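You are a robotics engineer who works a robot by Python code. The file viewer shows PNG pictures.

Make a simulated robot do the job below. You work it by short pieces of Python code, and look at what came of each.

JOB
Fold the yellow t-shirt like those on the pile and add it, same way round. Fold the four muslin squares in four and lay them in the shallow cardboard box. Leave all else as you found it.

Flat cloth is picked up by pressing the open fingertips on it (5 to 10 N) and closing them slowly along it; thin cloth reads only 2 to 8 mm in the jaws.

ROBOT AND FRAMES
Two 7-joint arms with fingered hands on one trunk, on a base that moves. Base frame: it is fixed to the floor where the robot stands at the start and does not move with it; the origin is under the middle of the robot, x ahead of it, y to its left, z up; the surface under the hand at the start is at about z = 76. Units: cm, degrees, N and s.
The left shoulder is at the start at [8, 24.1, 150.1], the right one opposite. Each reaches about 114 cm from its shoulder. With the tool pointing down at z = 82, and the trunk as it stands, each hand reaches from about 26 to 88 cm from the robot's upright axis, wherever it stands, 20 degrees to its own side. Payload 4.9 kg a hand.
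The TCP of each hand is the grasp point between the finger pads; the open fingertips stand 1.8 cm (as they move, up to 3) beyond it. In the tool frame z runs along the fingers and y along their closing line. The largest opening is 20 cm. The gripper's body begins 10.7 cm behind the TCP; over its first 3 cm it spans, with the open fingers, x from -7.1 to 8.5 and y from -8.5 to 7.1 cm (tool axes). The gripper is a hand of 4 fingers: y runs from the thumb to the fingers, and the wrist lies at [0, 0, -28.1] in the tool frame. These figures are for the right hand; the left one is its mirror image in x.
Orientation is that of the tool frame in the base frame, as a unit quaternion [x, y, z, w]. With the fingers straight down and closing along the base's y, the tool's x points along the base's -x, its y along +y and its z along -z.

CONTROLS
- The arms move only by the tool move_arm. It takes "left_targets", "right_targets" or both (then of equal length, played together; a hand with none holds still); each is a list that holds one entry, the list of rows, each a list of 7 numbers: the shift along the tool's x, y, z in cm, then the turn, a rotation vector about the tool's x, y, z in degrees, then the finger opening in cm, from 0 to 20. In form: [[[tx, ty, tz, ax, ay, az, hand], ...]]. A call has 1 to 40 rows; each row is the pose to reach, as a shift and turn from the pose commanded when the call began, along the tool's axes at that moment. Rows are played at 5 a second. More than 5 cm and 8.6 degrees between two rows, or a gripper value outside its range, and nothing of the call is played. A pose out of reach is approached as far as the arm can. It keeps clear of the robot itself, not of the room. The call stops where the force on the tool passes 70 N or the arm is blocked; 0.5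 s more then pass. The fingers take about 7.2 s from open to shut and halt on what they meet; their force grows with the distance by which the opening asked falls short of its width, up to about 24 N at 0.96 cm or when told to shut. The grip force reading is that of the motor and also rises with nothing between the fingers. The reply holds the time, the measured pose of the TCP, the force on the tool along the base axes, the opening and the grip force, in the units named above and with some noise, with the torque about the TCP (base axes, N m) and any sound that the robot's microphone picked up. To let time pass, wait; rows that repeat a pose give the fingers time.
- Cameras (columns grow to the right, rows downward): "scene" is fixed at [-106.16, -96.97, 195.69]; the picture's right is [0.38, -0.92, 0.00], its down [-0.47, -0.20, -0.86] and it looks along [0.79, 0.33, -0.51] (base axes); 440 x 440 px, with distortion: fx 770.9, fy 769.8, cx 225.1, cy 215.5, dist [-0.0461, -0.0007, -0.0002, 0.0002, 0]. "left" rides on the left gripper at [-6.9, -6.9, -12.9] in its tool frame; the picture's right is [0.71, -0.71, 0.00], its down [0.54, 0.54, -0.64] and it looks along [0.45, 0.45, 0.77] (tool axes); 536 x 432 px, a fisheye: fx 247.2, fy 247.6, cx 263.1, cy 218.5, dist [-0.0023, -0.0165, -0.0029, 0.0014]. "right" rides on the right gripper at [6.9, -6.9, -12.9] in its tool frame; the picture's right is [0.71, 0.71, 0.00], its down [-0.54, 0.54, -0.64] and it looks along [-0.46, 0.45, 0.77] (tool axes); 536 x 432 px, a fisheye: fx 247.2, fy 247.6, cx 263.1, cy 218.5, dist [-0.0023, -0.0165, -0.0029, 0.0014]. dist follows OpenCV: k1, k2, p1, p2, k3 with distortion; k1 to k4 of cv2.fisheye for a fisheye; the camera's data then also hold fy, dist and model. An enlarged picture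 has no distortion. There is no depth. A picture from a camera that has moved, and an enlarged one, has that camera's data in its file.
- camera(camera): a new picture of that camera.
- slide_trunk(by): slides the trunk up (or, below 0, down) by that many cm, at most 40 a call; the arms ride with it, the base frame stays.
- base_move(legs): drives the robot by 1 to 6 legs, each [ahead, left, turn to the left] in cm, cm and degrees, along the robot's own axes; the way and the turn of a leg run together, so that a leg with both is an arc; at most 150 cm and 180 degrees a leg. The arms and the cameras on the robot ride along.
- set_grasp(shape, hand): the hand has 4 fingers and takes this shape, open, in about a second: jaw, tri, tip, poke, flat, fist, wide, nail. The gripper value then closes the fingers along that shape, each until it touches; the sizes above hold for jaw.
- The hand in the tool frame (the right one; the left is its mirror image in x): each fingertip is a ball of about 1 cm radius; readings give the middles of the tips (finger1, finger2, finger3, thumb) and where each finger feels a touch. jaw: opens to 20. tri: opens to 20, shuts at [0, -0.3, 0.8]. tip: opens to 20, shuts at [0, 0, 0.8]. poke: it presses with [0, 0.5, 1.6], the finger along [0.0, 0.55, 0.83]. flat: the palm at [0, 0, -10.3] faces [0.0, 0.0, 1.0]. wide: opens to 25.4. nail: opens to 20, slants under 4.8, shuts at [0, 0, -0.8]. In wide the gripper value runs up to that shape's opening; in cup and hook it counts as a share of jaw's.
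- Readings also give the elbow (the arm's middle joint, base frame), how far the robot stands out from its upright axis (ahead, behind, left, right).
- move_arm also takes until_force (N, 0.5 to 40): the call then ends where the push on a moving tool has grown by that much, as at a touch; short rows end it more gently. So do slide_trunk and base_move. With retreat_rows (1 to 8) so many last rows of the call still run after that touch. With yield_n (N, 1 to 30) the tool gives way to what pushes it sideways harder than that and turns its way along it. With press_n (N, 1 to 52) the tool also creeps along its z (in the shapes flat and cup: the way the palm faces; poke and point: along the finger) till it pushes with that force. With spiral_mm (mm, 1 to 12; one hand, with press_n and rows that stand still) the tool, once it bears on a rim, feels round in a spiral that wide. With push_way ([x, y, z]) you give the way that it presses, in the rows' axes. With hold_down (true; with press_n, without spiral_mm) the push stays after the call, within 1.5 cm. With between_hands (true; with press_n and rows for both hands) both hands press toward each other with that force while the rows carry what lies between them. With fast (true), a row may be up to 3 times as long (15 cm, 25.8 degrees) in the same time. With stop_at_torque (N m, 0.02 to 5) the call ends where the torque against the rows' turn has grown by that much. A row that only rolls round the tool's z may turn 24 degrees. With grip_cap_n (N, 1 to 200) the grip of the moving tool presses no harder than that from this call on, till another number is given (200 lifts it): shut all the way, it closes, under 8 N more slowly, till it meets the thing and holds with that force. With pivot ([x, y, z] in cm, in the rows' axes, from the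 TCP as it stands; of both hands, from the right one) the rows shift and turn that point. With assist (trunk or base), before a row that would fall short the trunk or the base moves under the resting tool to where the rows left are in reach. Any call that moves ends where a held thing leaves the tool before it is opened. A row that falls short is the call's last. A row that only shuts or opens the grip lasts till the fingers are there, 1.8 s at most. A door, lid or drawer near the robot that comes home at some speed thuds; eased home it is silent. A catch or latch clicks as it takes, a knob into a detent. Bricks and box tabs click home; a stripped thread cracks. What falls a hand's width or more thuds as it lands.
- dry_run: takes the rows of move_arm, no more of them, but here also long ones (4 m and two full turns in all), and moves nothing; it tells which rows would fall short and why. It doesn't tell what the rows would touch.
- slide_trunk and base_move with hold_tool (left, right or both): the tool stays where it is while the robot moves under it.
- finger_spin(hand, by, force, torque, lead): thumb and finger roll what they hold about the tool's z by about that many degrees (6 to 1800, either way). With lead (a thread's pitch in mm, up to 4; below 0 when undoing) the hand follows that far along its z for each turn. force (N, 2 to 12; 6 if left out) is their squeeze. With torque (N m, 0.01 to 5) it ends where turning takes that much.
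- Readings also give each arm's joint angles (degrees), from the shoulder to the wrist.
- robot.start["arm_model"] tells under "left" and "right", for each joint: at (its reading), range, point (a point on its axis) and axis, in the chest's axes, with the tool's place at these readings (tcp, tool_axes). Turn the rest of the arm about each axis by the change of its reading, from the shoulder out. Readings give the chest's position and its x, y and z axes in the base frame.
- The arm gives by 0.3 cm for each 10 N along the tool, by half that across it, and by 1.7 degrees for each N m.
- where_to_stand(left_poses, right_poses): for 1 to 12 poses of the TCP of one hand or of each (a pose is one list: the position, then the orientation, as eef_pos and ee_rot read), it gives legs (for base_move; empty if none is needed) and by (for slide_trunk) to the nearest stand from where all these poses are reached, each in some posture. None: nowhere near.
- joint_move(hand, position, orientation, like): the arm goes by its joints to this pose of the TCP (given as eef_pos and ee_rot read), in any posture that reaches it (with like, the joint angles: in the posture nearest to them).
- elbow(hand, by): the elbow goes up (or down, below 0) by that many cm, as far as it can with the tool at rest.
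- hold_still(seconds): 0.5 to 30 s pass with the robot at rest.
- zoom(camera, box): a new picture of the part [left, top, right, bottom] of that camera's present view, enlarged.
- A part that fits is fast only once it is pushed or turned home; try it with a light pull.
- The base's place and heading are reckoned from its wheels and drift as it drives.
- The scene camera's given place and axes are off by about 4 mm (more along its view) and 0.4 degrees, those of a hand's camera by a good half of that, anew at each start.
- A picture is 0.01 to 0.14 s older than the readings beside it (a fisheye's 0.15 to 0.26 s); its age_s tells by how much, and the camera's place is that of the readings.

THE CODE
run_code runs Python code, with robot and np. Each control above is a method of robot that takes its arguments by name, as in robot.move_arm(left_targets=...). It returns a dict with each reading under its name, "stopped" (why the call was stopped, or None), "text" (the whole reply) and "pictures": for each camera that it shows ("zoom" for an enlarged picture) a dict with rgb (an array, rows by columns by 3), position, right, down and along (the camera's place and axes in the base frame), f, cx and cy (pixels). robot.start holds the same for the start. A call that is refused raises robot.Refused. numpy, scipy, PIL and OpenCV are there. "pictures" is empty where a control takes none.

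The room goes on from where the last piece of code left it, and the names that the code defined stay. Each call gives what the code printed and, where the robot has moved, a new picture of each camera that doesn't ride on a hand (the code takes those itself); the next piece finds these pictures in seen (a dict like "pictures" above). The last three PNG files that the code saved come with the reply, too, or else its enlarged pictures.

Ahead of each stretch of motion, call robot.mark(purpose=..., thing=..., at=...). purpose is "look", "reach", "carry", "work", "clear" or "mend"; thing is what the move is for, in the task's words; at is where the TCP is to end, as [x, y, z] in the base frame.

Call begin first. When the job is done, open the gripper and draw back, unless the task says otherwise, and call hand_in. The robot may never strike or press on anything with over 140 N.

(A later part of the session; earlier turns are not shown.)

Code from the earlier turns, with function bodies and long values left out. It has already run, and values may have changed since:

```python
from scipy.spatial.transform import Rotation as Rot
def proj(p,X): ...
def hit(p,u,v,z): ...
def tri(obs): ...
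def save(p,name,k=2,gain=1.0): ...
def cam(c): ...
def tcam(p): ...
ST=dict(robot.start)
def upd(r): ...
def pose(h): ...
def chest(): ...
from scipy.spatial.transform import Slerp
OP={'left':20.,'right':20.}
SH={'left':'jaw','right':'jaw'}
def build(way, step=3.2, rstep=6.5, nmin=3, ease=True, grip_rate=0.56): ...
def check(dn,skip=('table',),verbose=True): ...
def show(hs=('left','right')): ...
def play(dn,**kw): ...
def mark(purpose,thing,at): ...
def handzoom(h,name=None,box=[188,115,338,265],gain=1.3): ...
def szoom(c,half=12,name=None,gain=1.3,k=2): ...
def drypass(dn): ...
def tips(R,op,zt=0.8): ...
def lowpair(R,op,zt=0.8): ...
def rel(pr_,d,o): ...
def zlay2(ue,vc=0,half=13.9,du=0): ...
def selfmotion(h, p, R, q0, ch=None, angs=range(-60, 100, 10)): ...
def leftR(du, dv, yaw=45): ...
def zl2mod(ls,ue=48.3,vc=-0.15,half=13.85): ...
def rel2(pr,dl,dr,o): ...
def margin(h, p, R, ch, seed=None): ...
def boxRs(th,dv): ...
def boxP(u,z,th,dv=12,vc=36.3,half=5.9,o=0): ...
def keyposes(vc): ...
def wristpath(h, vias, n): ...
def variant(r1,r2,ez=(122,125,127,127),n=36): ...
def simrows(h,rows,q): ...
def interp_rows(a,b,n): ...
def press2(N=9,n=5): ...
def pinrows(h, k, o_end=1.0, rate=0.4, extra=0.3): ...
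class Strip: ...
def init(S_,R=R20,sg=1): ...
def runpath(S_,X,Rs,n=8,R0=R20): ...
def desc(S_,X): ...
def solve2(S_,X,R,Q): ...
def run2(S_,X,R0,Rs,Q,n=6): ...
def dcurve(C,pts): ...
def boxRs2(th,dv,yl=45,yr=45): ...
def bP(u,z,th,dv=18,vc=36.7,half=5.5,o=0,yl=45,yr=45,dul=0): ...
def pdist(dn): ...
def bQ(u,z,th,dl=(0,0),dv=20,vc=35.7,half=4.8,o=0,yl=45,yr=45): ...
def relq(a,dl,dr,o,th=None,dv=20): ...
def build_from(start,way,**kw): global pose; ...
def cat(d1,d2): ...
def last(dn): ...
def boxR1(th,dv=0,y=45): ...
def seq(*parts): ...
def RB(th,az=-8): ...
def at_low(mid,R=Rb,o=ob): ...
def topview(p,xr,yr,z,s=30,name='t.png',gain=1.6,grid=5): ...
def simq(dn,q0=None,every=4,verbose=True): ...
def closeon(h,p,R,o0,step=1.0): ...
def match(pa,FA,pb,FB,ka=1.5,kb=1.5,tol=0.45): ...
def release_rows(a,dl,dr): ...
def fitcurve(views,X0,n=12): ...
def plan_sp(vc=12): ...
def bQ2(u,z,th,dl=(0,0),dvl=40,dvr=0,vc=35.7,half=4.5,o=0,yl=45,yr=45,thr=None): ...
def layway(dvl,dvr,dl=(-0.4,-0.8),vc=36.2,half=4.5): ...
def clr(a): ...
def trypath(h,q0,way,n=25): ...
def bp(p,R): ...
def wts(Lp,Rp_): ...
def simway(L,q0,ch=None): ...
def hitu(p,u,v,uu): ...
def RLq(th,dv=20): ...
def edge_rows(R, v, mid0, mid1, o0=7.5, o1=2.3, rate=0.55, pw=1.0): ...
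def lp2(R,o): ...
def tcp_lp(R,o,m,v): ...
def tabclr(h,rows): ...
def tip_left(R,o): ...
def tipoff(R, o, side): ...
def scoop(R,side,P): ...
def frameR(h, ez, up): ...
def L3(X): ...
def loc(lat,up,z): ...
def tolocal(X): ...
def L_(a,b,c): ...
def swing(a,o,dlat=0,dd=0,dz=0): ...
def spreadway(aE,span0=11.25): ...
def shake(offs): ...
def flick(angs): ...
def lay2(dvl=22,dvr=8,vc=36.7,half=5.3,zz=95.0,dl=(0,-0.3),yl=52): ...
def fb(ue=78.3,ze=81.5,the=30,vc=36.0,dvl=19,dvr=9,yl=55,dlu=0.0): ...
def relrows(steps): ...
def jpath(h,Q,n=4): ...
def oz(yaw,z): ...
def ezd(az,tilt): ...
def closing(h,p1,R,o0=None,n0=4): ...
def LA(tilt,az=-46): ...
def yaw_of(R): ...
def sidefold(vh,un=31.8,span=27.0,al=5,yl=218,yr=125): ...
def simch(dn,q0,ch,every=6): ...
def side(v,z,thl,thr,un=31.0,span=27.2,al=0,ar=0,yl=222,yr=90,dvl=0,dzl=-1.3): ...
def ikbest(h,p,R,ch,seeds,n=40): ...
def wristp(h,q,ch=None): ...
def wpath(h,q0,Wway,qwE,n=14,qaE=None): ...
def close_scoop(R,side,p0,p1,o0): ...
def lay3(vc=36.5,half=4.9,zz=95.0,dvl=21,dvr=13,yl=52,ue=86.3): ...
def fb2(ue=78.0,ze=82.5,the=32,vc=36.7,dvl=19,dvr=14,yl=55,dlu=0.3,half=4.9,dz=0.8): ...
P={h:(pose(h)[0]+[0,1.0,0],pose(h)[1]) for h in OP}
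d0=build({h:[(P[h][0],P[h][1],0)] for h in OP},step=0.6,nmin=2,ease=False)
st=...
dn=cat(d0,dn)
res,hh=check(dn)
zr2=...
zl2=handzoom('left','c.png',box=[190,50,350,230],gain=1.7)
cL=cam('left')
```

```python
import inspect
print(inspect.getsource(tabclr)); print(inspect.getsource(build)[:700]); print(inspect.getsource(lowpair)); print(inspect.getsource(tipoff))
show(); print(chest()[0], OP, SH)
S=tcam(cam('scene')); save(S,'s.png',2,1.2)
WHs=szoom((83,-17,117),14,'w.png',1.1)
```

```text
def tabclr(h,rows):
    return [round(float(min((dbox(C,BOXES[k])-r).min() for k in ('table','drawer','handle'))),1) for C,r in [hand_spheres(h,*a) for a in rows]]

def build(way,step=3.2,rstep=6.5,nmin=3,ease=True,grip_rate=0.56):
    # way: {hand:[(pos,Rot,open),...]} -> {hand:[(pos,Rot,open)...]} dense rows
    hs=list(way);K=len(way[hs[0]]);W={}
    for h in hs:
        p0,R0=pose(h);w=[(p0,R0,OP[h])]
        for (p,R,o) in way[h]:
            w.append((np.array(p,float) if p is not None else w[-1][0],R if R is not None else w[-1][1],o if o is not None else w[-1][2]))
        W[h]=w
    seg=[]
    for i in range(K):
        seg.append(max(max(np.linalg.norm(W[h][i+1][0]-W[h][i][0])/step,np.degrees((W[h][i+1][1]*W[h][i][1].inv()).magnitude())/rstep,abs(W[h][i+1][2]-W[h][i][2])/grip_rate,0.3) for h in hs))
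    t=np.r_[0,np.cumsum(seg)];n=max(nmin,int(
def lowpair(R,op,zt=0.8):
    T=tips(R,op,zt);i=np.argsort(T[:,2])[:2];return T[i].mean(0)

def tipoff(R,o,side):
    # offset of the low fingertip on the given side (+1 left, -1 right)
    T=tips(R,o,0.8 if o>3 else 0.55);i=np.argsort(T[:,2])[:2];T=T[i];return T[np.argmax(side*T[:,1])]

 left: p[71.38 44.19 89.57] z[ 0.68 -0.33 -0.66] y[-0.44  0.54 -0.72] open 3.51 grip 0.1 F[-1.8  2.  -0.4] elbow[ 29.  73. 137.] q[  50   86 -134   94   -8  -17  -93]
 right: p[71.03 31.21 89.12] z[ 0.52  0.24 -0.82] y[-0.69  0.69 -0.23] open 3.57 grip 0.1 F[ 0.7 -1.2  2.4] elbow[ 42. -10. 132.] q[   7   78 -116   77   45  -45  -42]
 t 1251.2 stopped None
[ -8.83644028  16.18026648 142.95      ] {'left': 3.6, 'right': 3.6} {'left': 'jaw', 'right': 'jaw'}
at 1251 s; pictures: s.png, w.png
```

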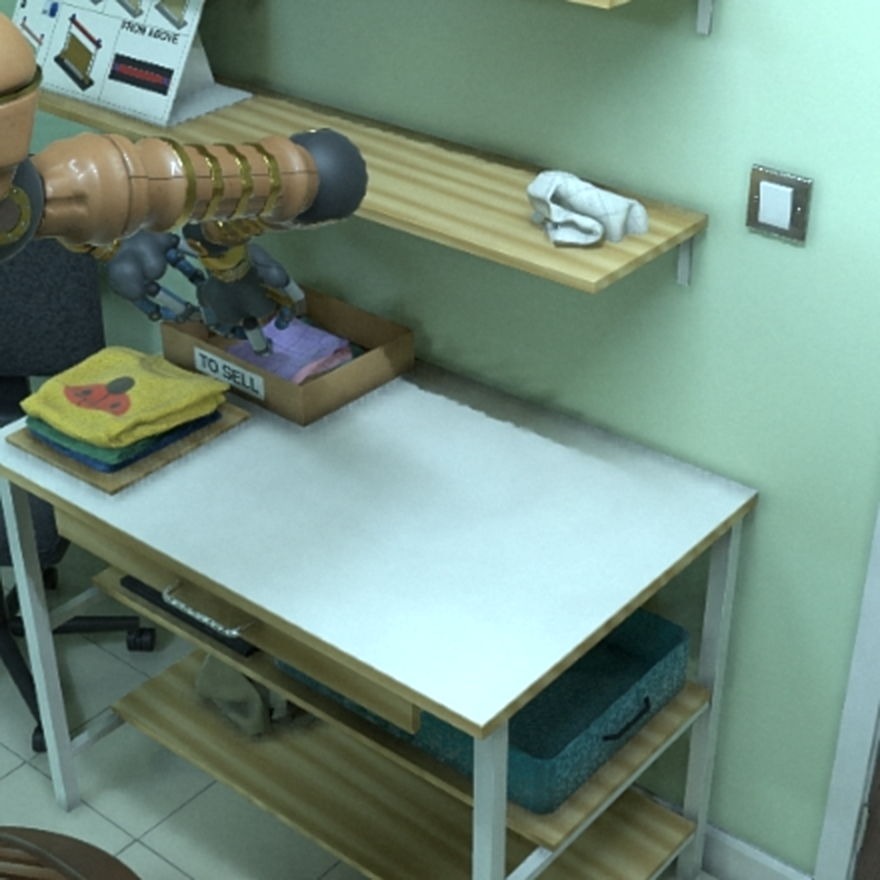

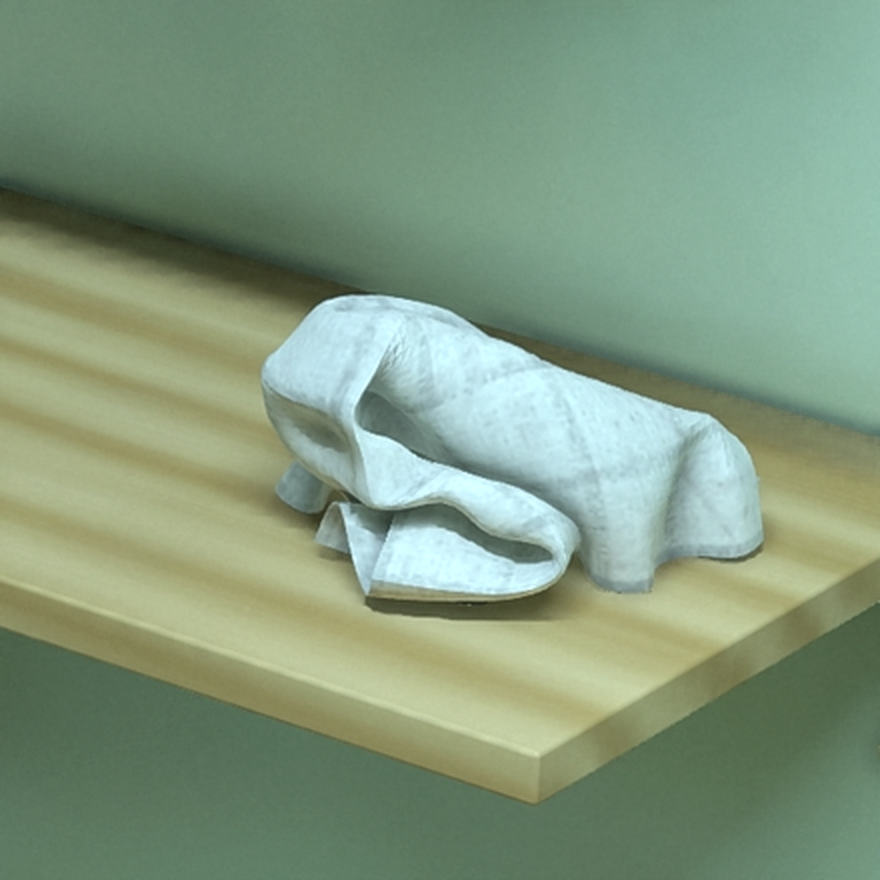

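```python
print(chest()[1].round(3))
Rl0=pose('left')[1];Rr0=pose('right')[1]
print(yaw_of(Rl0),yaw_of(Rr0), yaw_of(LA(75,-50)), yaw_of(RB(50)))
W={'left':[((67,43,94),Slerp([0,1],Rot.concatenate([Rl0,LA(75,-50)]))(0.3),3.6),((63,40,98),Slerp([0,1],Rot.concatenate([Rl0,LA(75,-50)]))(0.7),3.6),((61.6,37.6,100),LA(75,-50),3.6)],
   'right':[((65,26,96),Slerp([0,1],Rot.concatenate([Rr0,RB(50)]))(0.3),4),((58,18,109),Slerp([0,1],Rot.concatenate([Rr0,RB(50)]))(0.7),5),((60,0,122),RB(50),6)]}
dn=build(W);check(dn,skip=());simq(dn);print(drypass(dn))
```

```text
[[ 1.    -0.004  0.005]
 [ 0.004  1.     0.002]
 [-0.005 -0.002  1.   ]]
(47.1, 48.9, -25.8) (48.9, 34.7, 25.1) (175.0, 75.0, -50.0) (37.0, 50.0, -8.0)
 check left hand (2.1, 'pile', 0) arm (3.8, 'chair', 17) ikerr 0 q [  68.   79. -128.  102.   53.   19.  -33.]
 check right hand (3.3, 'boxF', 0) arm (9.5, 'shelf', 0) ikerr 0 q [  45.  107. -104.  134.   42.  -79.  -25.]
 rows 25 hand-hand (3.8, 0)
 sim left margin 13 err 0.0 [[53, 89, -132, 96, 3, -9, -84], [56, 90, -131, 97, 15, 0, -73], [58, 90, -131, 98, 25, 8, -62], [61, 88, -131, 99, 35, 14, -51], [64, 84, -130, 100, 44, 18, -41], [67, 79, -128, 102, 52, 19, -33], [68, 79, -128, 102, 53, 19, -33]]
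 sim right margin 13 err 0.0 [[12, 80, -116, 88, 39, -53, -34], [15, 84, -116, 100, 35, -63, -27], [18, 88, -115, 111, 34, -74, -22], [21, 92, -112, 121, 36, -82, -19], [29, 99, -109, 128, 39, -84, -19], [44, 107, -105, 134, 42, -80, -24], [45, 107, -104, 134, 42, -79, -25]]
True
at 1251 s; pictures: scene
```

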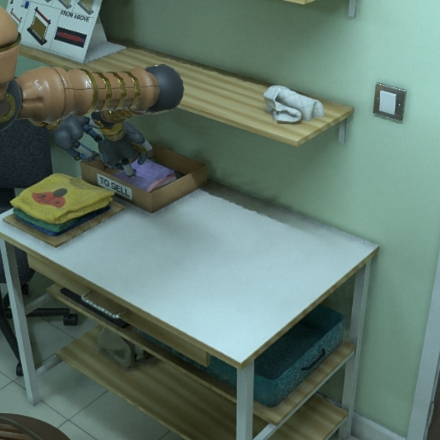

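```python
W['left']=[((66.5,42,94),W['left'][0][1],3.6),((61,38,98),W['left'][1][1],3.6),((58,35,100),LA(75,-50),3.6)]
dn=build(W);res=check(dn,skip=())
if drypass(dn):
    mark('reach','white muslin square',(45.4,-15.6,122))
    play(dn);show()
    r=upd(robot.base_move(legs=[[-14.6,-15.6,0]]));show();print(chest())
    Rp=tcam(cam('right'));save(Rp,'r.png',2,1.2)
```

```text
check left hand (2.1, 'pile', 0) arm (5.6, 'chair', 0) ikerr 0 q [  73.   74. -127.  108.   51.   12.  -37.]
 check right hand (3.3, 'boxF', 0) arm (9.5, 'shelf', 0) ikerr 0 q [  45.  107. -104.  134.   42.  -79.  -25.]
 rows 25 hand-hand (3.8, 0)
 left: p[57.96 34.95 99.94] z[ 0.62 -0.74 -0.26] y[-0.43 -0.6   0.68] open 3.51 grip 0.0 F[-2.4  3.3  2.6] elbow[ 14.  80. 128.] q[  73   74 -127  108   50   13  -36]
 right: p[ 60.1   -0.   122.14] z[ 0.76 -0.11 -0.65] y[-0.36  0.76 -0.54] open 5.85 grip 0.0 F[ 0.8 -3.6 -0.2] elbow[ 32. -35. 155.] q[  45  108 -104  134   43  -80  -25]
 t 1256.7 stopped None
 left: p[ 43.22  19.22 100.03] z[ 0.62 -0.74 -0.26] y[-0.42 -0.6   0.68] open 3.51 grip 0.1 F[-0.7  3.4 -0.2] elbow[ -1.  64. 128.] q[  74   74 -127  109   50   12  -36]
 right: p[ 45.44 -15.71 122.15] z[ 0.76 -0.1  -0.65] y[-0.36  0.76 -0.54] open 5.85 grip 0.1 F[-0.2 -2.9  2.3] elbow[ 18. -51. 155.] q[  44  108 -104  134   43  -80  -25]
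 t 1258.9 stopped None
(array([-2.37544296e+01,  3.43011599e-02,  1.42930000e+02]), array([[ 9.99942922e-01, -7.65852101e-03,  3.36382416e-03],
       [ 7.65852101e-03,  9.99942922e-01,  2.54336435e-04],
       [-3.40000000e-03, -2.00000000e-04,  1.00000000e+00]]))
at 1259 s; pictures: scene, r.png
```

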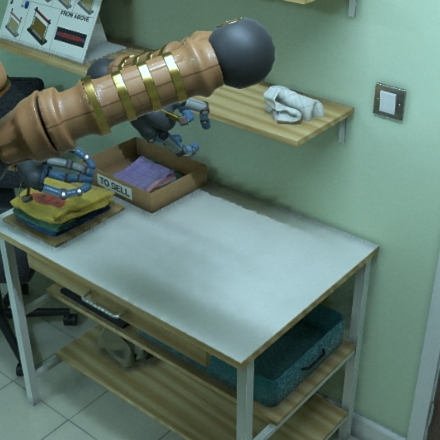

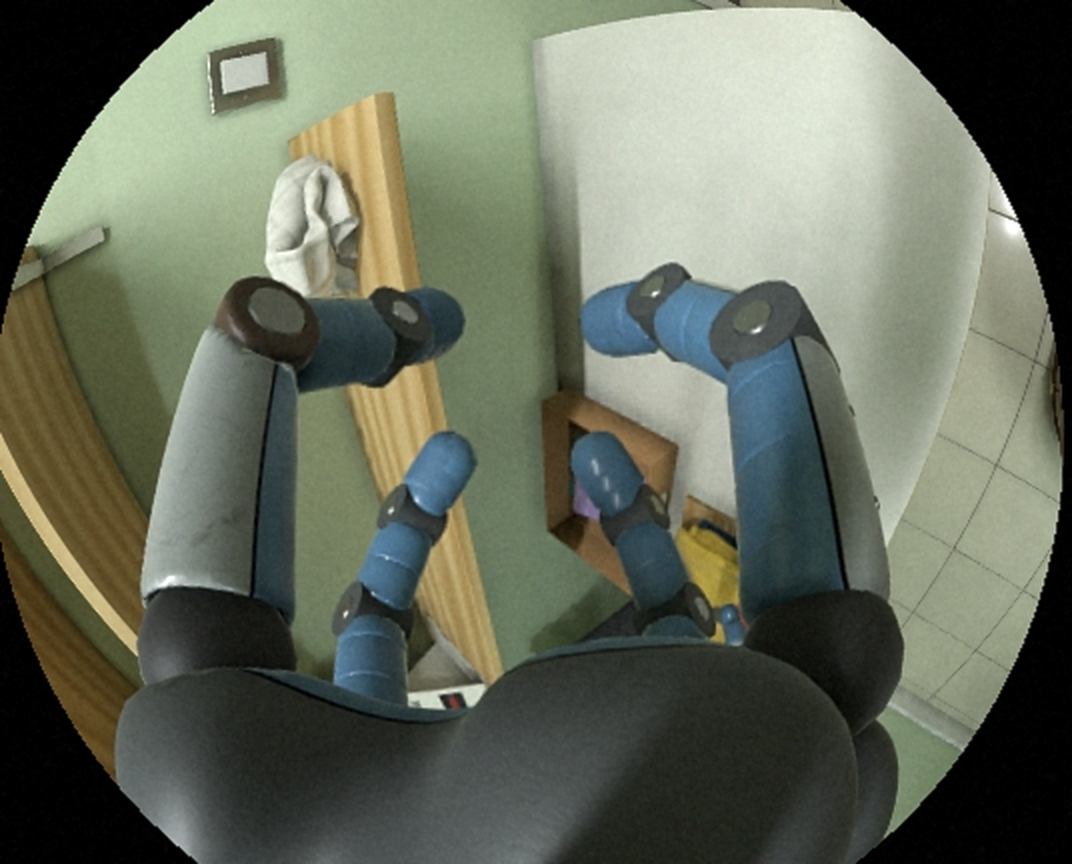

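```python
R1=handzoom('right','r1.png',[110,65,200,155],1.1)
WHs=szoom((83,-17,117),14,'w.png',1.1)
print(R1['rgb'].shape,WHs['rgb'].shape, R1['position'])
```

```text
(536, 536, 3) (440, 440, 3) [ 34.25235089 -24.10541554 130.45      ]
at 1259 s; pictures: r1.png, w.png
```

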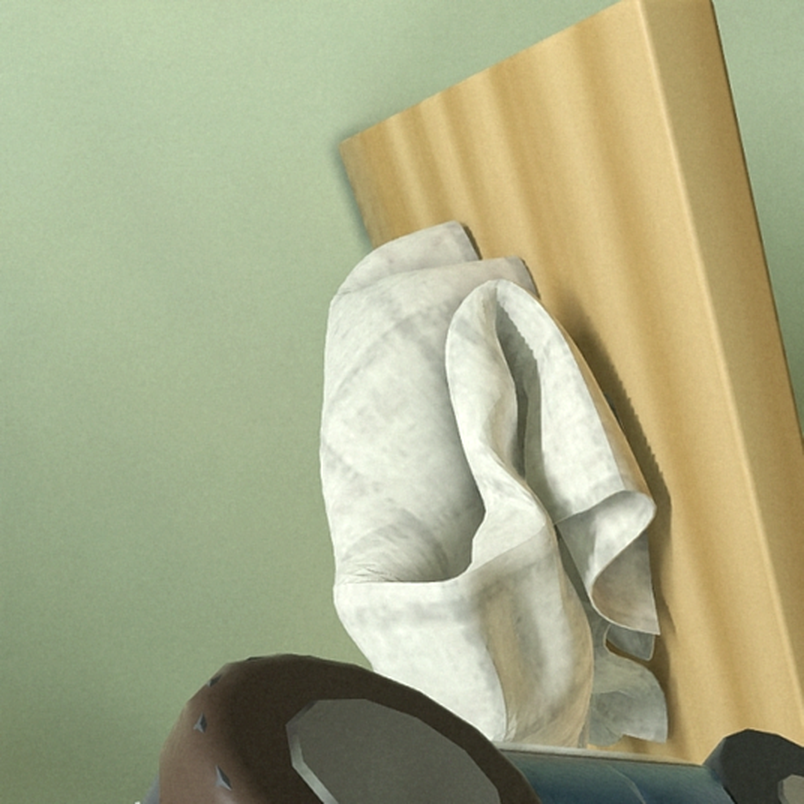

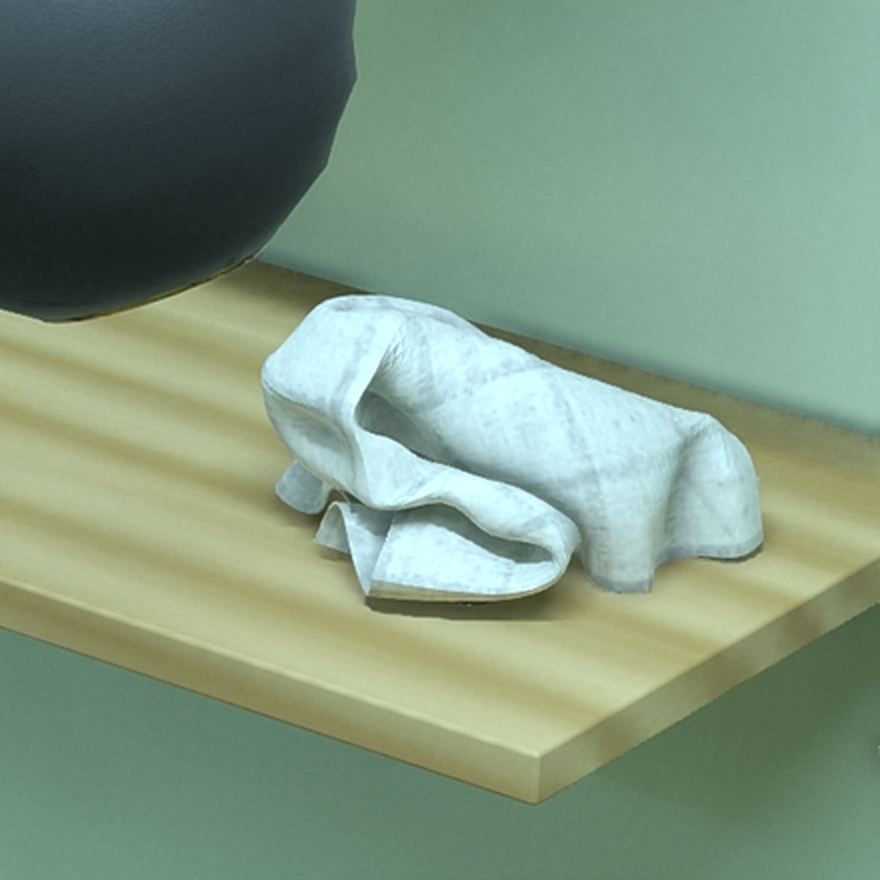

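```python
F={'cornerA':((315,543),(660,635)),'hemB':((368,598),(655,505)),'C':((398,320),(335,583)),'D':((263,378),(507,742)),'E':((352,420),(463,575)),'F':((700,415),(335,298)),'G':((578,535),(495,282)),'foot':((652,590),(522,258)),'foot2':((762,545),(462,222)),'hemtop':((335,503),(593,595)),'cross':((392,512),(553,522)),'H':((375,505),(545,525)),'left':((305,513),(668,740))}
for k,(a,b) in F.items(): print(k,tri([(WHs,a[0]/2,a[1]/2),(R1,b[0]/1.5,b[1]/1.5)]))
print(hit(WHs,538/2,752/2,115),hit(R1,640/1.5,0,115))
```

```text
cornerA (array([ 77.51, -15.98, 115.19]), [0.04, 0.04])
hemB (array([ 75.16, -19.71, 115.15]), [0.03, 0.03])
C (array([ 77.27, -19.  , 123.39]), [0.05, 0.05])
D (array([ 76.72, -14.32, 120.64]), [0.11, 0.11])
E (array([ 75.16, -18.88, 120.75]), [0.05, 0.05])
F (array([ 85.  , -25.26, 119.3 ]), [0.14, 0.14])
G (array([ 78.65, -25.07, 117.  ]), [0.45, 0.45])
foot (array([ 81.94, -25.77, 114.63]), [0.08, 0.08])
foot2 (array([ 86.52, -26.9 , 114.75]), [0.23, 0.23])
hemtop (array([ 76.21, -17.62, 117.31]), [0.07, 0.07])
cross (array([ 76.4 , -19.62, 117.61]), [0.05, 0.05])
H (array([ 75.37, -19.69, 118.18]), [0.03, 0.03])
left (array([ 82.87, -11.7 , 113.69]), [0.42, 0.42])
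[ 69.42801023 -29.92422876 115.        ] [ 68.83082522 -29.5163128  115.        ]
at 1259 s; pictures: none, as the robot has not moved
```

```python
W={'right':[((56,-16.5,126.5),RB(48,-6),6.5),((67,-17.5,128),RB(46,-4),7)]}
dn=build(W);check(dn,skip=())
if drypass(dn):
    mark('reach','white muslin square',(67,-17.5,128))
    play(dn);show(['right'])
    Rp=tcam(cam('right'));save(Rp,'r.png',2,1.1)
    c=proj(Rp,[(79,-19,119)])[0];print(c)
    R2=handzoom('right','r2.png',[int(c[0]-85),int(c[1]-85),int(c[0]+85),int(c[1]+85)],1.1)
```

```text
check right hand (9.3, 'upshelf', 9) arm (19.2, 'upshelf', 9) ikerr 0 q [  39.  108. -102.   96.   61.  -58.  -58.]
 rows 10 hand-hand (30.9, 0)
 right: p[ 67.02 -17.5  127.98] z[ 0.72 -0.05 -0.7 ] y[-0.44  0.74 -0.51] open 6.96 grip 0.1 F[ 1.6 -2.1  1.9] elbow[ 20. -47. 156.] q[  39  108 -101   98   60  -59  -57]
 t 1262.1 stopped None
[245.57646456 124.87011433]
at 1262 s; pictures: scene, r.png, r2.png
```

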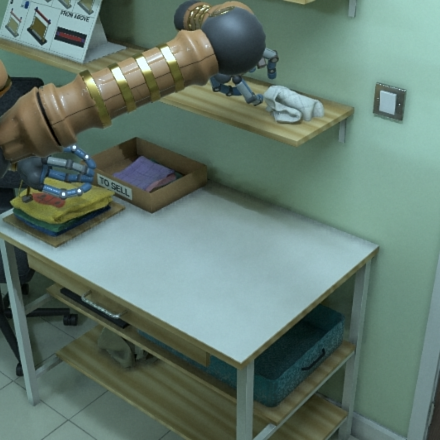

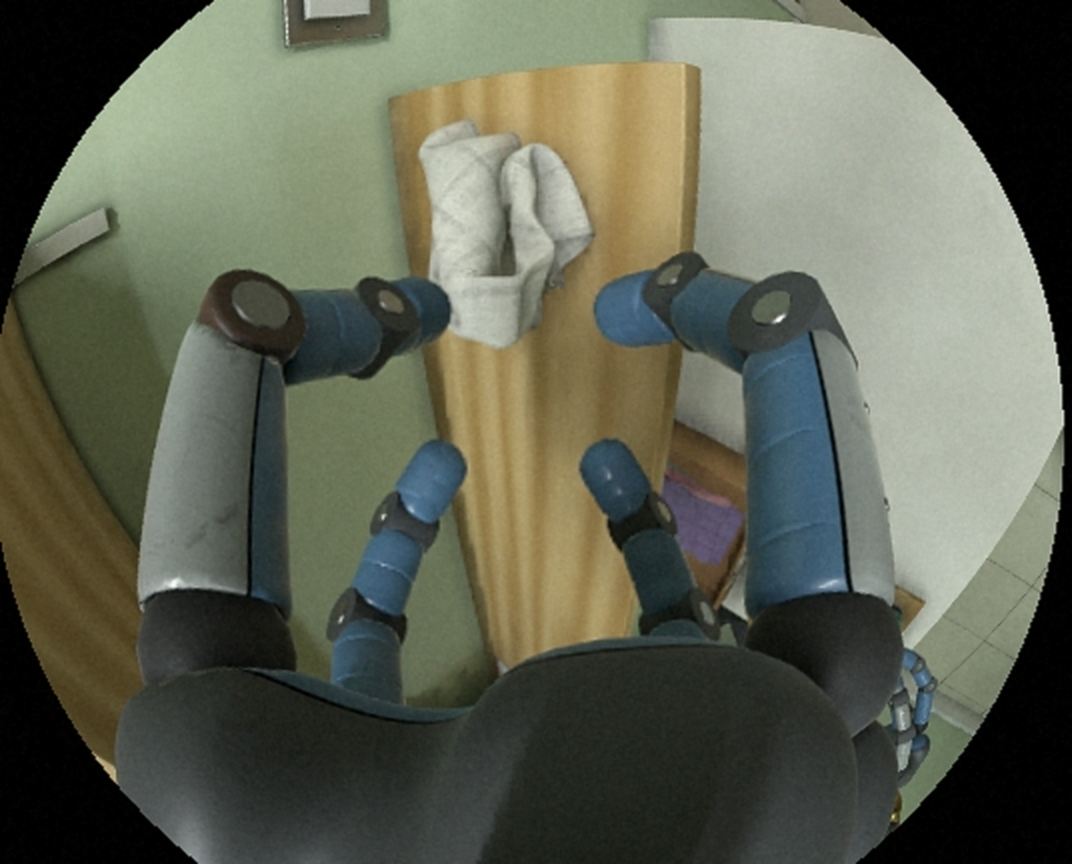

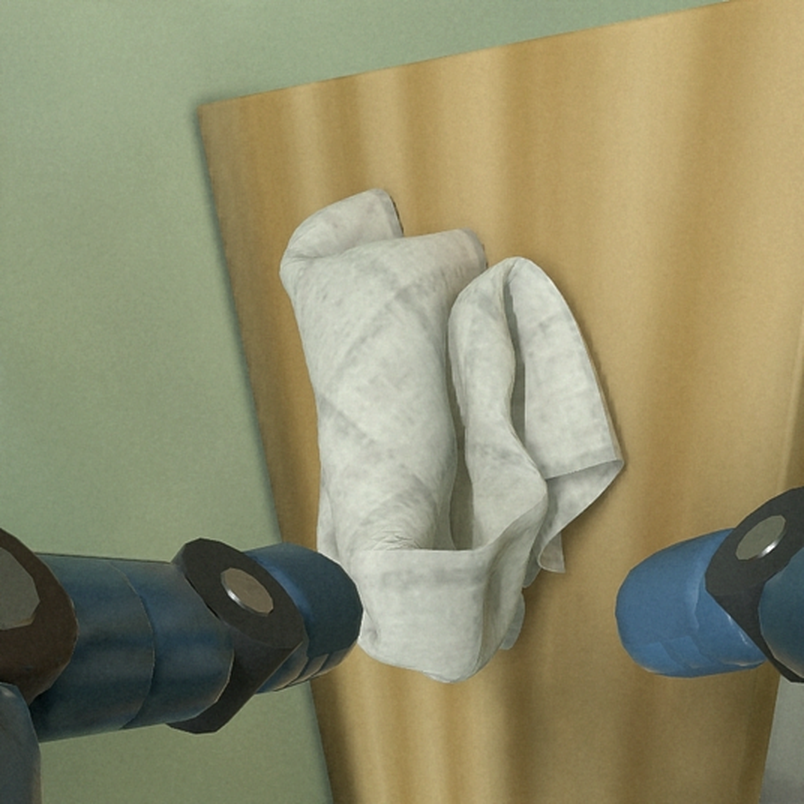

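```python
Rg=RB(46,-2);M=np.array([78.1,-16.7,120.0]);pg=M-0.8*Rg.apply([0,0,1])
print((pg+tips(Rg,9.5)).round(1))
W={'right':[(pg-6*Rg.apply([0,0,1]),Rg,9.5),(pg,Rg,9.5)]}
dn=build(W,step=2.4);check(dn,skip=())
if drypass(dn):
    mark('reach','white muslin square',pg)
    play(dn);show(['right'])
    Rp=tcam(cam('right'));save(Rp,'r.png',2,1.1)
    szoom((79,-17,119),12,'w.png',1.1)
```

```text
[[ 75.1 -20.7 117.1]
 [ 75.4 -12.5 117.1]
 [ 81.1 -12.7 122.9]
 [ 80.8 -20.9 122.9]]
 check right hand (1.1, 'shelf', 8) arm (10.0, 'upshelf', 8) ikerr 0 q [  29.   98. -106.   74.   61.  -50.  -69.]
 rows 9 hand-hand (35.8, 8)
 right: p[ 77.56 -16.66 120.55] z[ 0.72 -0.02 -0.69] y[-0.47  0.72 -0.51] open 9.39 grip 0.1 F[ 0.8 -3.4  2.7] elbow[ 25. -42. 148.] q[  29   98 -105   75   60  -50  -69]
 t 1264.4 stopped None
at 1264 s; pictures: scene, r.png, w.png
```

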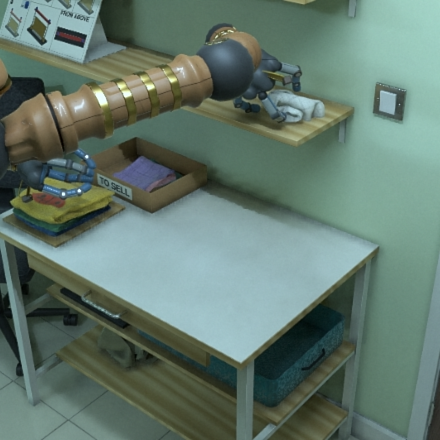

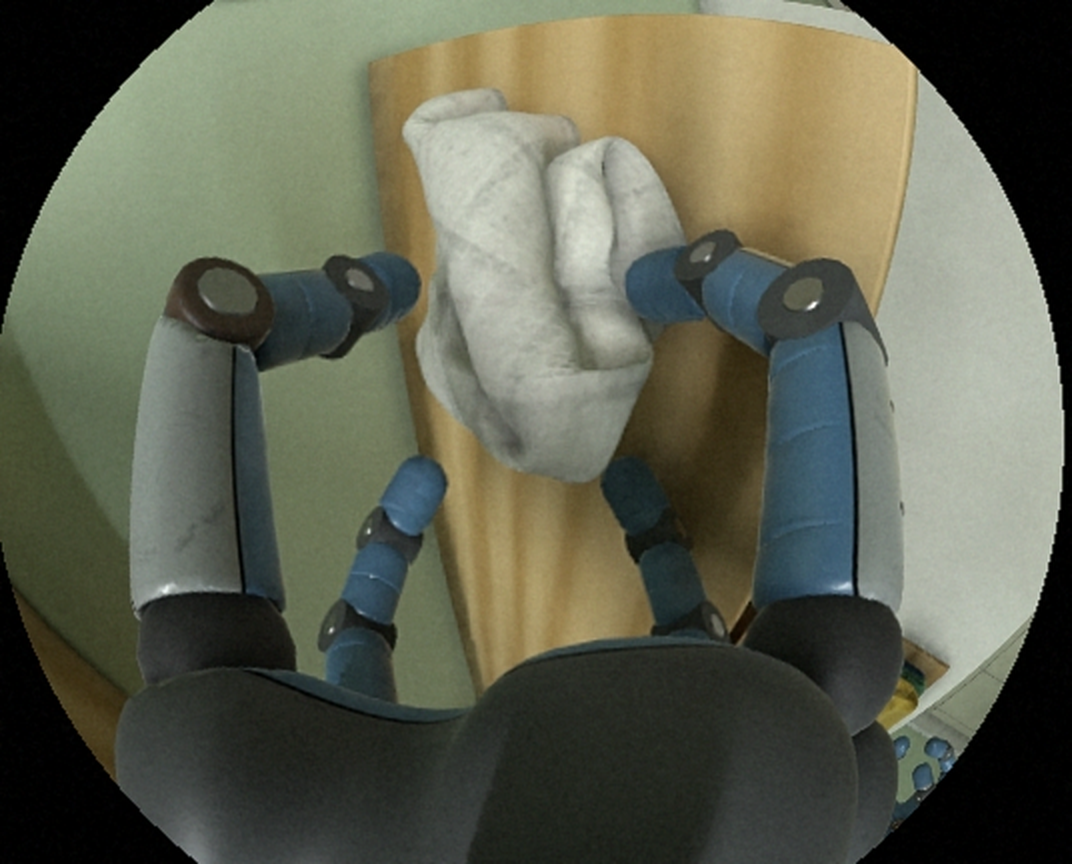

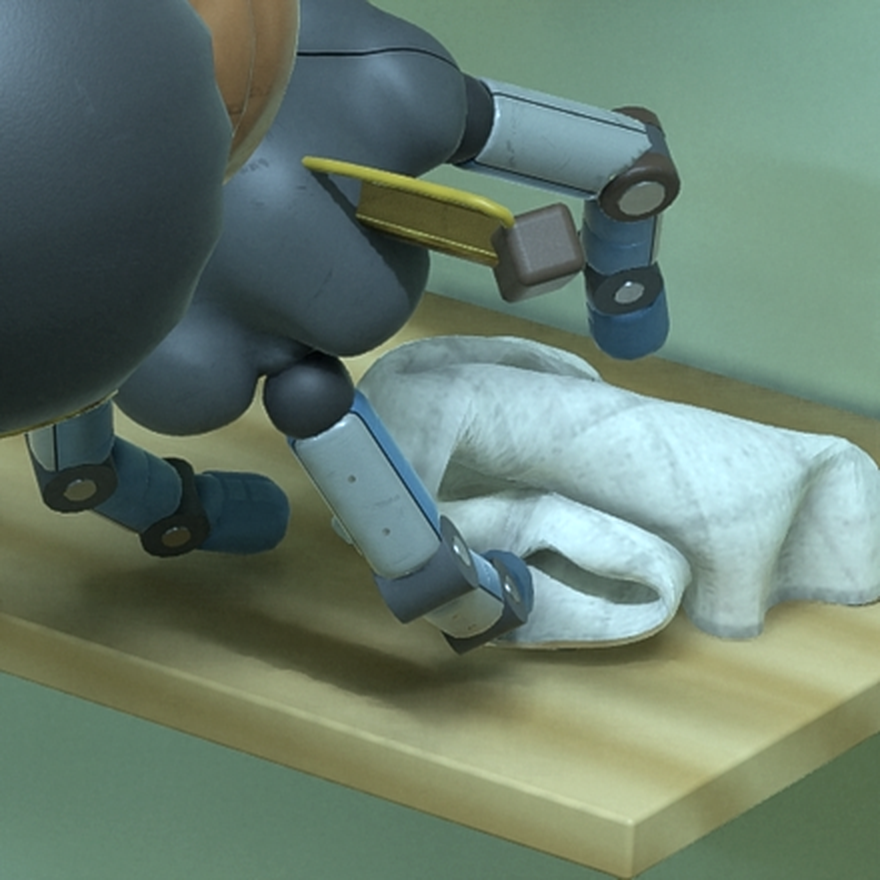

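```python
Z=szoom((79,-17,119),12,'w.png',1.1)
Rp=tcam(cam('right'));save(Rp,'r.png',2,1.1)
print(tri([(Z,468/2,412/2),(Rp,560/2,372/2)]))
print(tri([(Z,688/2,580/2),(Rp,610/2,138/2)]))
print(tri([(Z,830/2,440/2),(Rp,410/2,135/2)]))
Lp=tcam(cam('left'));save(Lp,'l.png',2,1.1)
print(proj(Lp,[(78,-17,120)]))
```

```text
(array([ 74.47, -20.57, 122.34]), [0.24, 0.24])
(array([ 77.47, -25.54, 117.52]), [0.56, 0.56])
(array([ 85.57, -25.25, 118.98]), [0.14, 0.14])
[[274.02783925 205.01257967]]
at 1264 s; pictures: w.png, r.png, l.png
```

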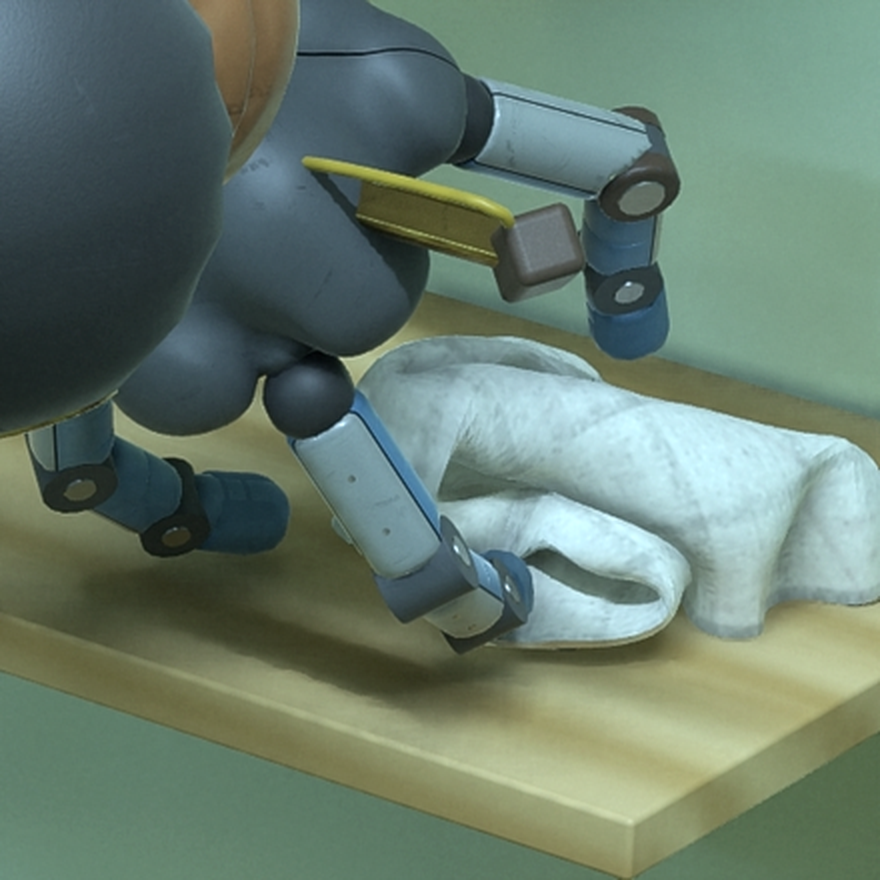

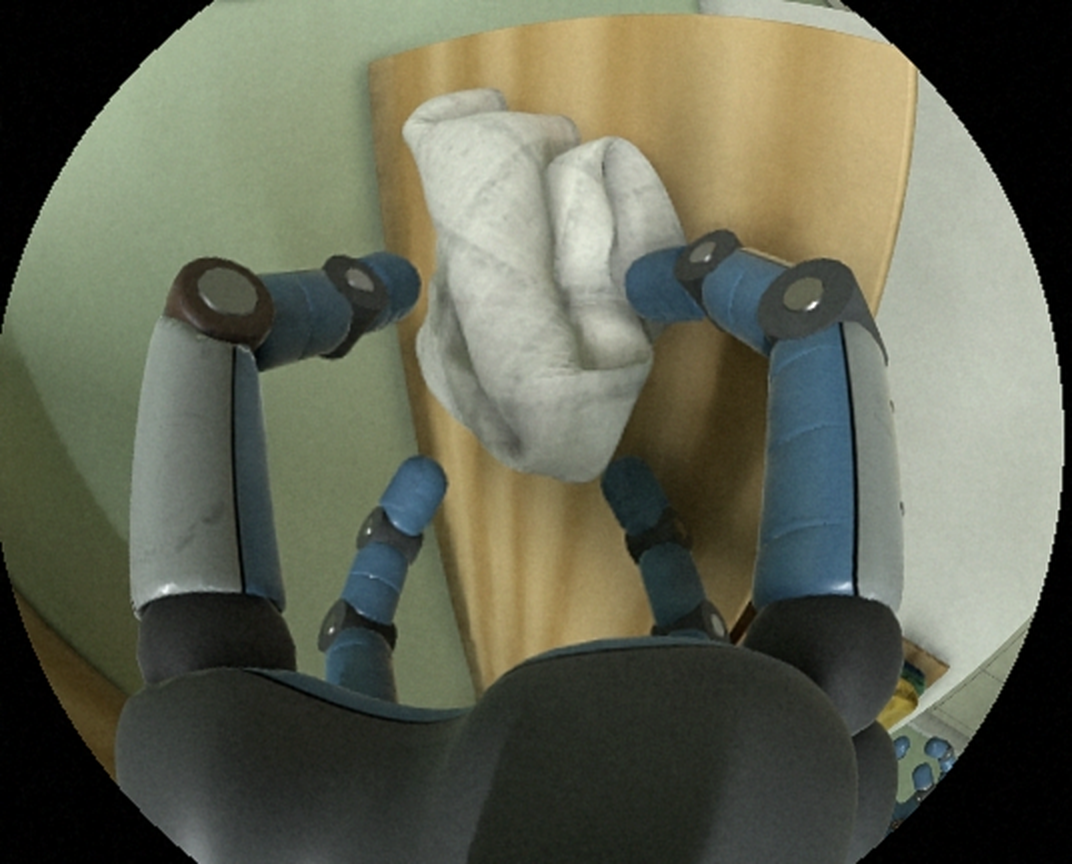

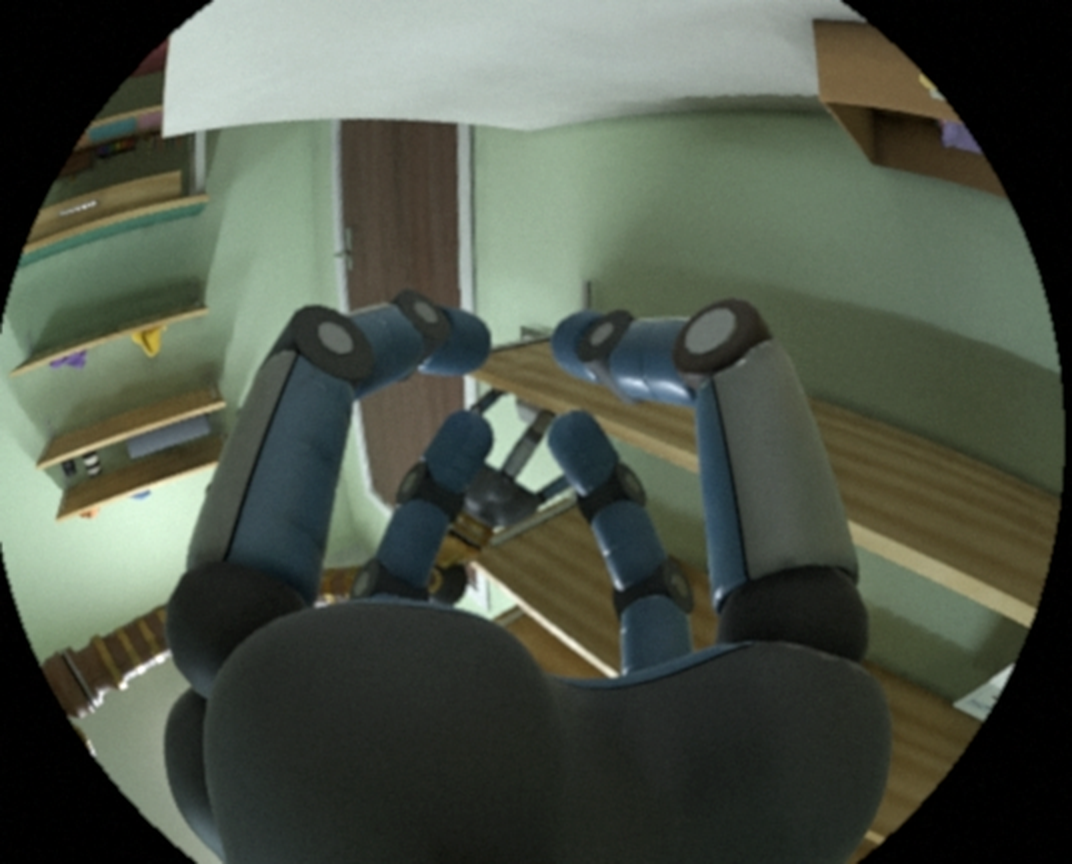

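```python
for k,a,b,c in [('E',(463,575),(482,548),(650,362)),('C',(335,583),(375,548),(555,372)),('D',(507,742),(455,682),(590,480)),('G',(495,282),(517,258),(610,138)),('B',(655,505),(622,462),None)]:
    print(k,'12',tri([(R1,a[0]/1.5,a[1]/1.5),(R2,b[0]/1.5,b[1]/1.5)]), '23',c and tri([(Rp,c[0]/2,c[1]/2),(R2,b[0]/1.5,b[1]/1.5)]),'13',c and tri([(Rp,c[0]/2,c[1]/2),(R1,a[0]/1.5,a[1]/1.5)]))
```

```text
E 12 (array([ 74.54, -18.89, 120.92]), [0.12, 0.12]) 23 (array([ 73.  , -20.07, 121.65]), [0.89, 0.89]) 13 (array([ 73.23, -19.74, 120.8 ]), [0.69, 0.69])
C 12 (array([ 75.91, -19.2 , 123.58]), [0.01, 0.01]) 23 (array([ 74.05, -20.39, 123.95]), [0.98, 0.98]) 13 (array([ 74.11, -20.03, 123.35]), [0.82, 0.82])
D 12 (array([ 76.15, -14.3 , 120.96]), [0.14, 0.14]) 23 (array([ 75.  , -15.1 , 121.09]), [0.8, 0.8]) 13 (array([ 74.76, -15.07, 120.79]), [0.52, 0.52])
G 12 (array([ 76.58, -25.16, 117.2 ]), [0.01, 0.01]) 23 (array([ 78.91, -24.99, 114.87]), [0.01, 0.01]) 13 (array([ 77.34, -25.17, 116.96]), [0.01, 0.01])
B 12 (array([ 74.08, -19.9 , 115.56]), [0.07, 0.07]) 23 None 13 None
at 1264 s; pictures: none, as the robot has not moved
```

```python
for k,X in [('E',(74.9,-18.9,120.85)),('C',(76.6,-19.1,123.5)),('D',(76.4,-14.3,120.8)),('M',M)]:
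    print(k,(proj(Rp,[X])[0]*2).round(),(proj(Z,[X])[0]*2).round())
for z in (121,122,123): print(z,hit(Rp,555/2,372/2,z).round(1),hit(Z,468/2,412/2,z).round(1))
for z in (119,120,121): print(z,hit(Rp,590/2,480/2,z).round(1),hit(Rp,650/2,362/2,z).round(1))
print(ST['right_fingertips'], [k for k in ST if 'touch' in k], ST.get('right_finger_touch'))
```

```text
E [583. 390.] [416. 442.]
C [465. 399.] [462. 332.]
D [543. 486.] [310. 387.]
M [525. 399.] [417. 417.]
121 [ 75.8 -19.2 121. ] [ 77.2 -19.  121. ]
122 [ 74.9 -20.  122. ] [ 75.2 -20.4 122. ]
123 [ 73.9 -20.8 123. ] [ 73.1 -21.8 123. ]
119 [ 75.8 -13.8 119. ] [ 74.  -19.4 119. ]
120 [ 75.  -14.9 120. ] [ 73.5 -20.  120. ]
121 [ 74.3 -16.1 121. ] [ 72.9 -20.7 121. ]
[[5.71, 0.01, 0.82], [0.03, 5.81, 0.87], [-5.78, -0.02, 0.75], [-0.02, -5.65, 0.77]] ['left_touch', 'right_touch'] None
at 1264 s; pictures: none, as the robot has not moved
```

```python
M=np.array([77.4,-16.7,118.2]);p1=M-0.6*Rg.apply([0,0,1])
dn=closing('right',p1,Rg,n0=12)
print([round(float((p+tips(R,max(o,1)))[:,2].min()),1) for p,R,o in dn['right']])
mark('reach','white muslin square',p1)
r=play(dn);show(['right']);print(ST['right_touch'])
Rp=tcam(cam('right'));save(Rp,'r.png',2,1.1)
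Z=szoom((79,-17,119),12,'w.png',1.1)
```

```text
[117.0, 117.0, 117.0, 117.0, 117.0, 116.9, 116.9, 116.9, 116.9, 116.9, 116.8, 116.8, 117.0, 117.1, 117.2, 117.3, 117.3, 117.3]
 right: p[ 76.93 -16.68 118.67] z[ 0.72 -0.03 -0.69] y[-0.46  0.72 -0.51] open 2.91 grip 23.7 F[ 0.9 -3.7  2.8] elbow[ 25. -42. 148.] q[  29   98 -107   77   57  -50  -66]
 t 1268.5 stopped None
[[1.07, -0.39, 1.75], None, None, None]
at 1269 s; pictures: scene, r.png, w.png
```

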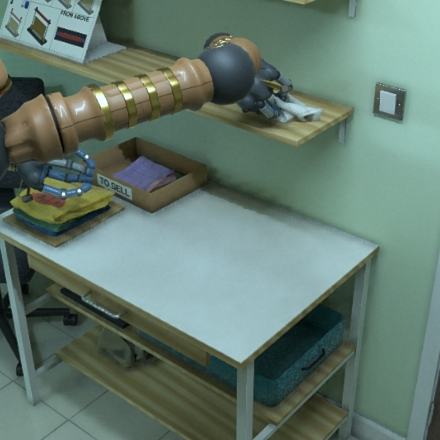

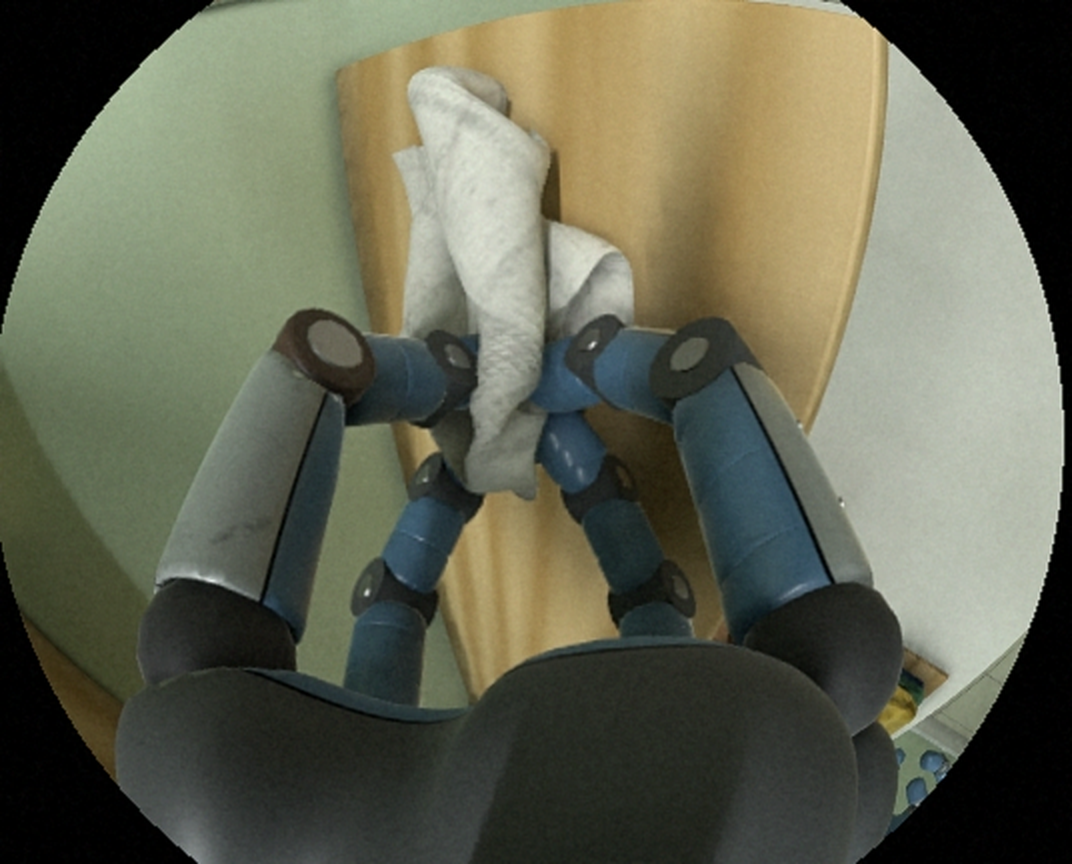

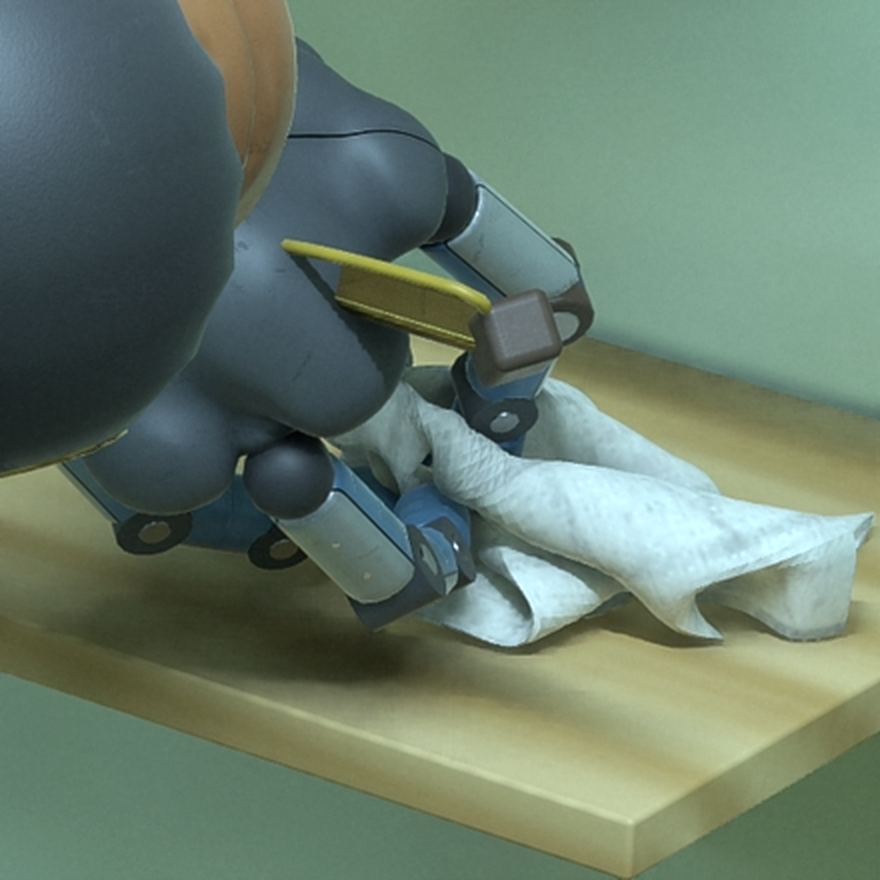

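```python
W={'right':[((74,-16.5,126),RB(46,-2),0),((63,-12,129),RB(50,6),0),((55,-2,126),RB(54,15),0),((53,2,124),RB(55,18),0)],
   'left':[((43,19,100),LA(80,-49),3.6),((43,18.5,100),LA(88,-48),3.6),((43,17.5,100),LA(97,-47),3.6),((43,17,100),LA(100,-46),3.6)]}
dn=build(W,step=2.8);check(dn,skip=())
if drypass(dn):
    mark('carry','white muslin square',(53,2,124))
    play(dn);show()
    robot.hold_still(seconds=0.8)
    Lp=tcam(cam('left'));save(Lp,'l.png',2,1.1)
    Rp=tcam(cam('right'));save(Rp,'r.png',2,1.1)
    Z=szoom((53,2,110),20,'w.png',1.1)
```

```text
check right hand (3.5, 'shelf', 0) arm (10.8, 'upshelf', 1) ikerr 0 q [  34.  102. -102.  120.   36.  -61.  -44.]
 check left hand (4.7, 'pile', 12) arm (14.3, 'pile', 15) ikerr 0 q [  75.   58. -128.   97.   44.   37.  -41.]
 rows 16 hand-hand (22.0, 15)
 left: p[43.02 16.93 99.96] z[ 0.69 -0.71  0.17] y[-0.59 -0.41  0.7 ] open 3.51 grip 0.0 F[-1.9  3.8  1.6] elbow[ -5.  59. 117.] q[  76   58 -129   97   43   37  -41]
 right: p[ 53.11   1.94 124.04] z[ 0.78  0.26 -0.58] y[-0.61  0.55 -0.58] open 2.88 grip 23.6 F[ 1.8 -2.1  1.9] elbow[ 23. -45. 151.] q[  34  102 -102  120   36  -62  -44]
 t 1272.8 stopped None
at 1274 s; pictures: scene, l.png, r.png, w.png
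```

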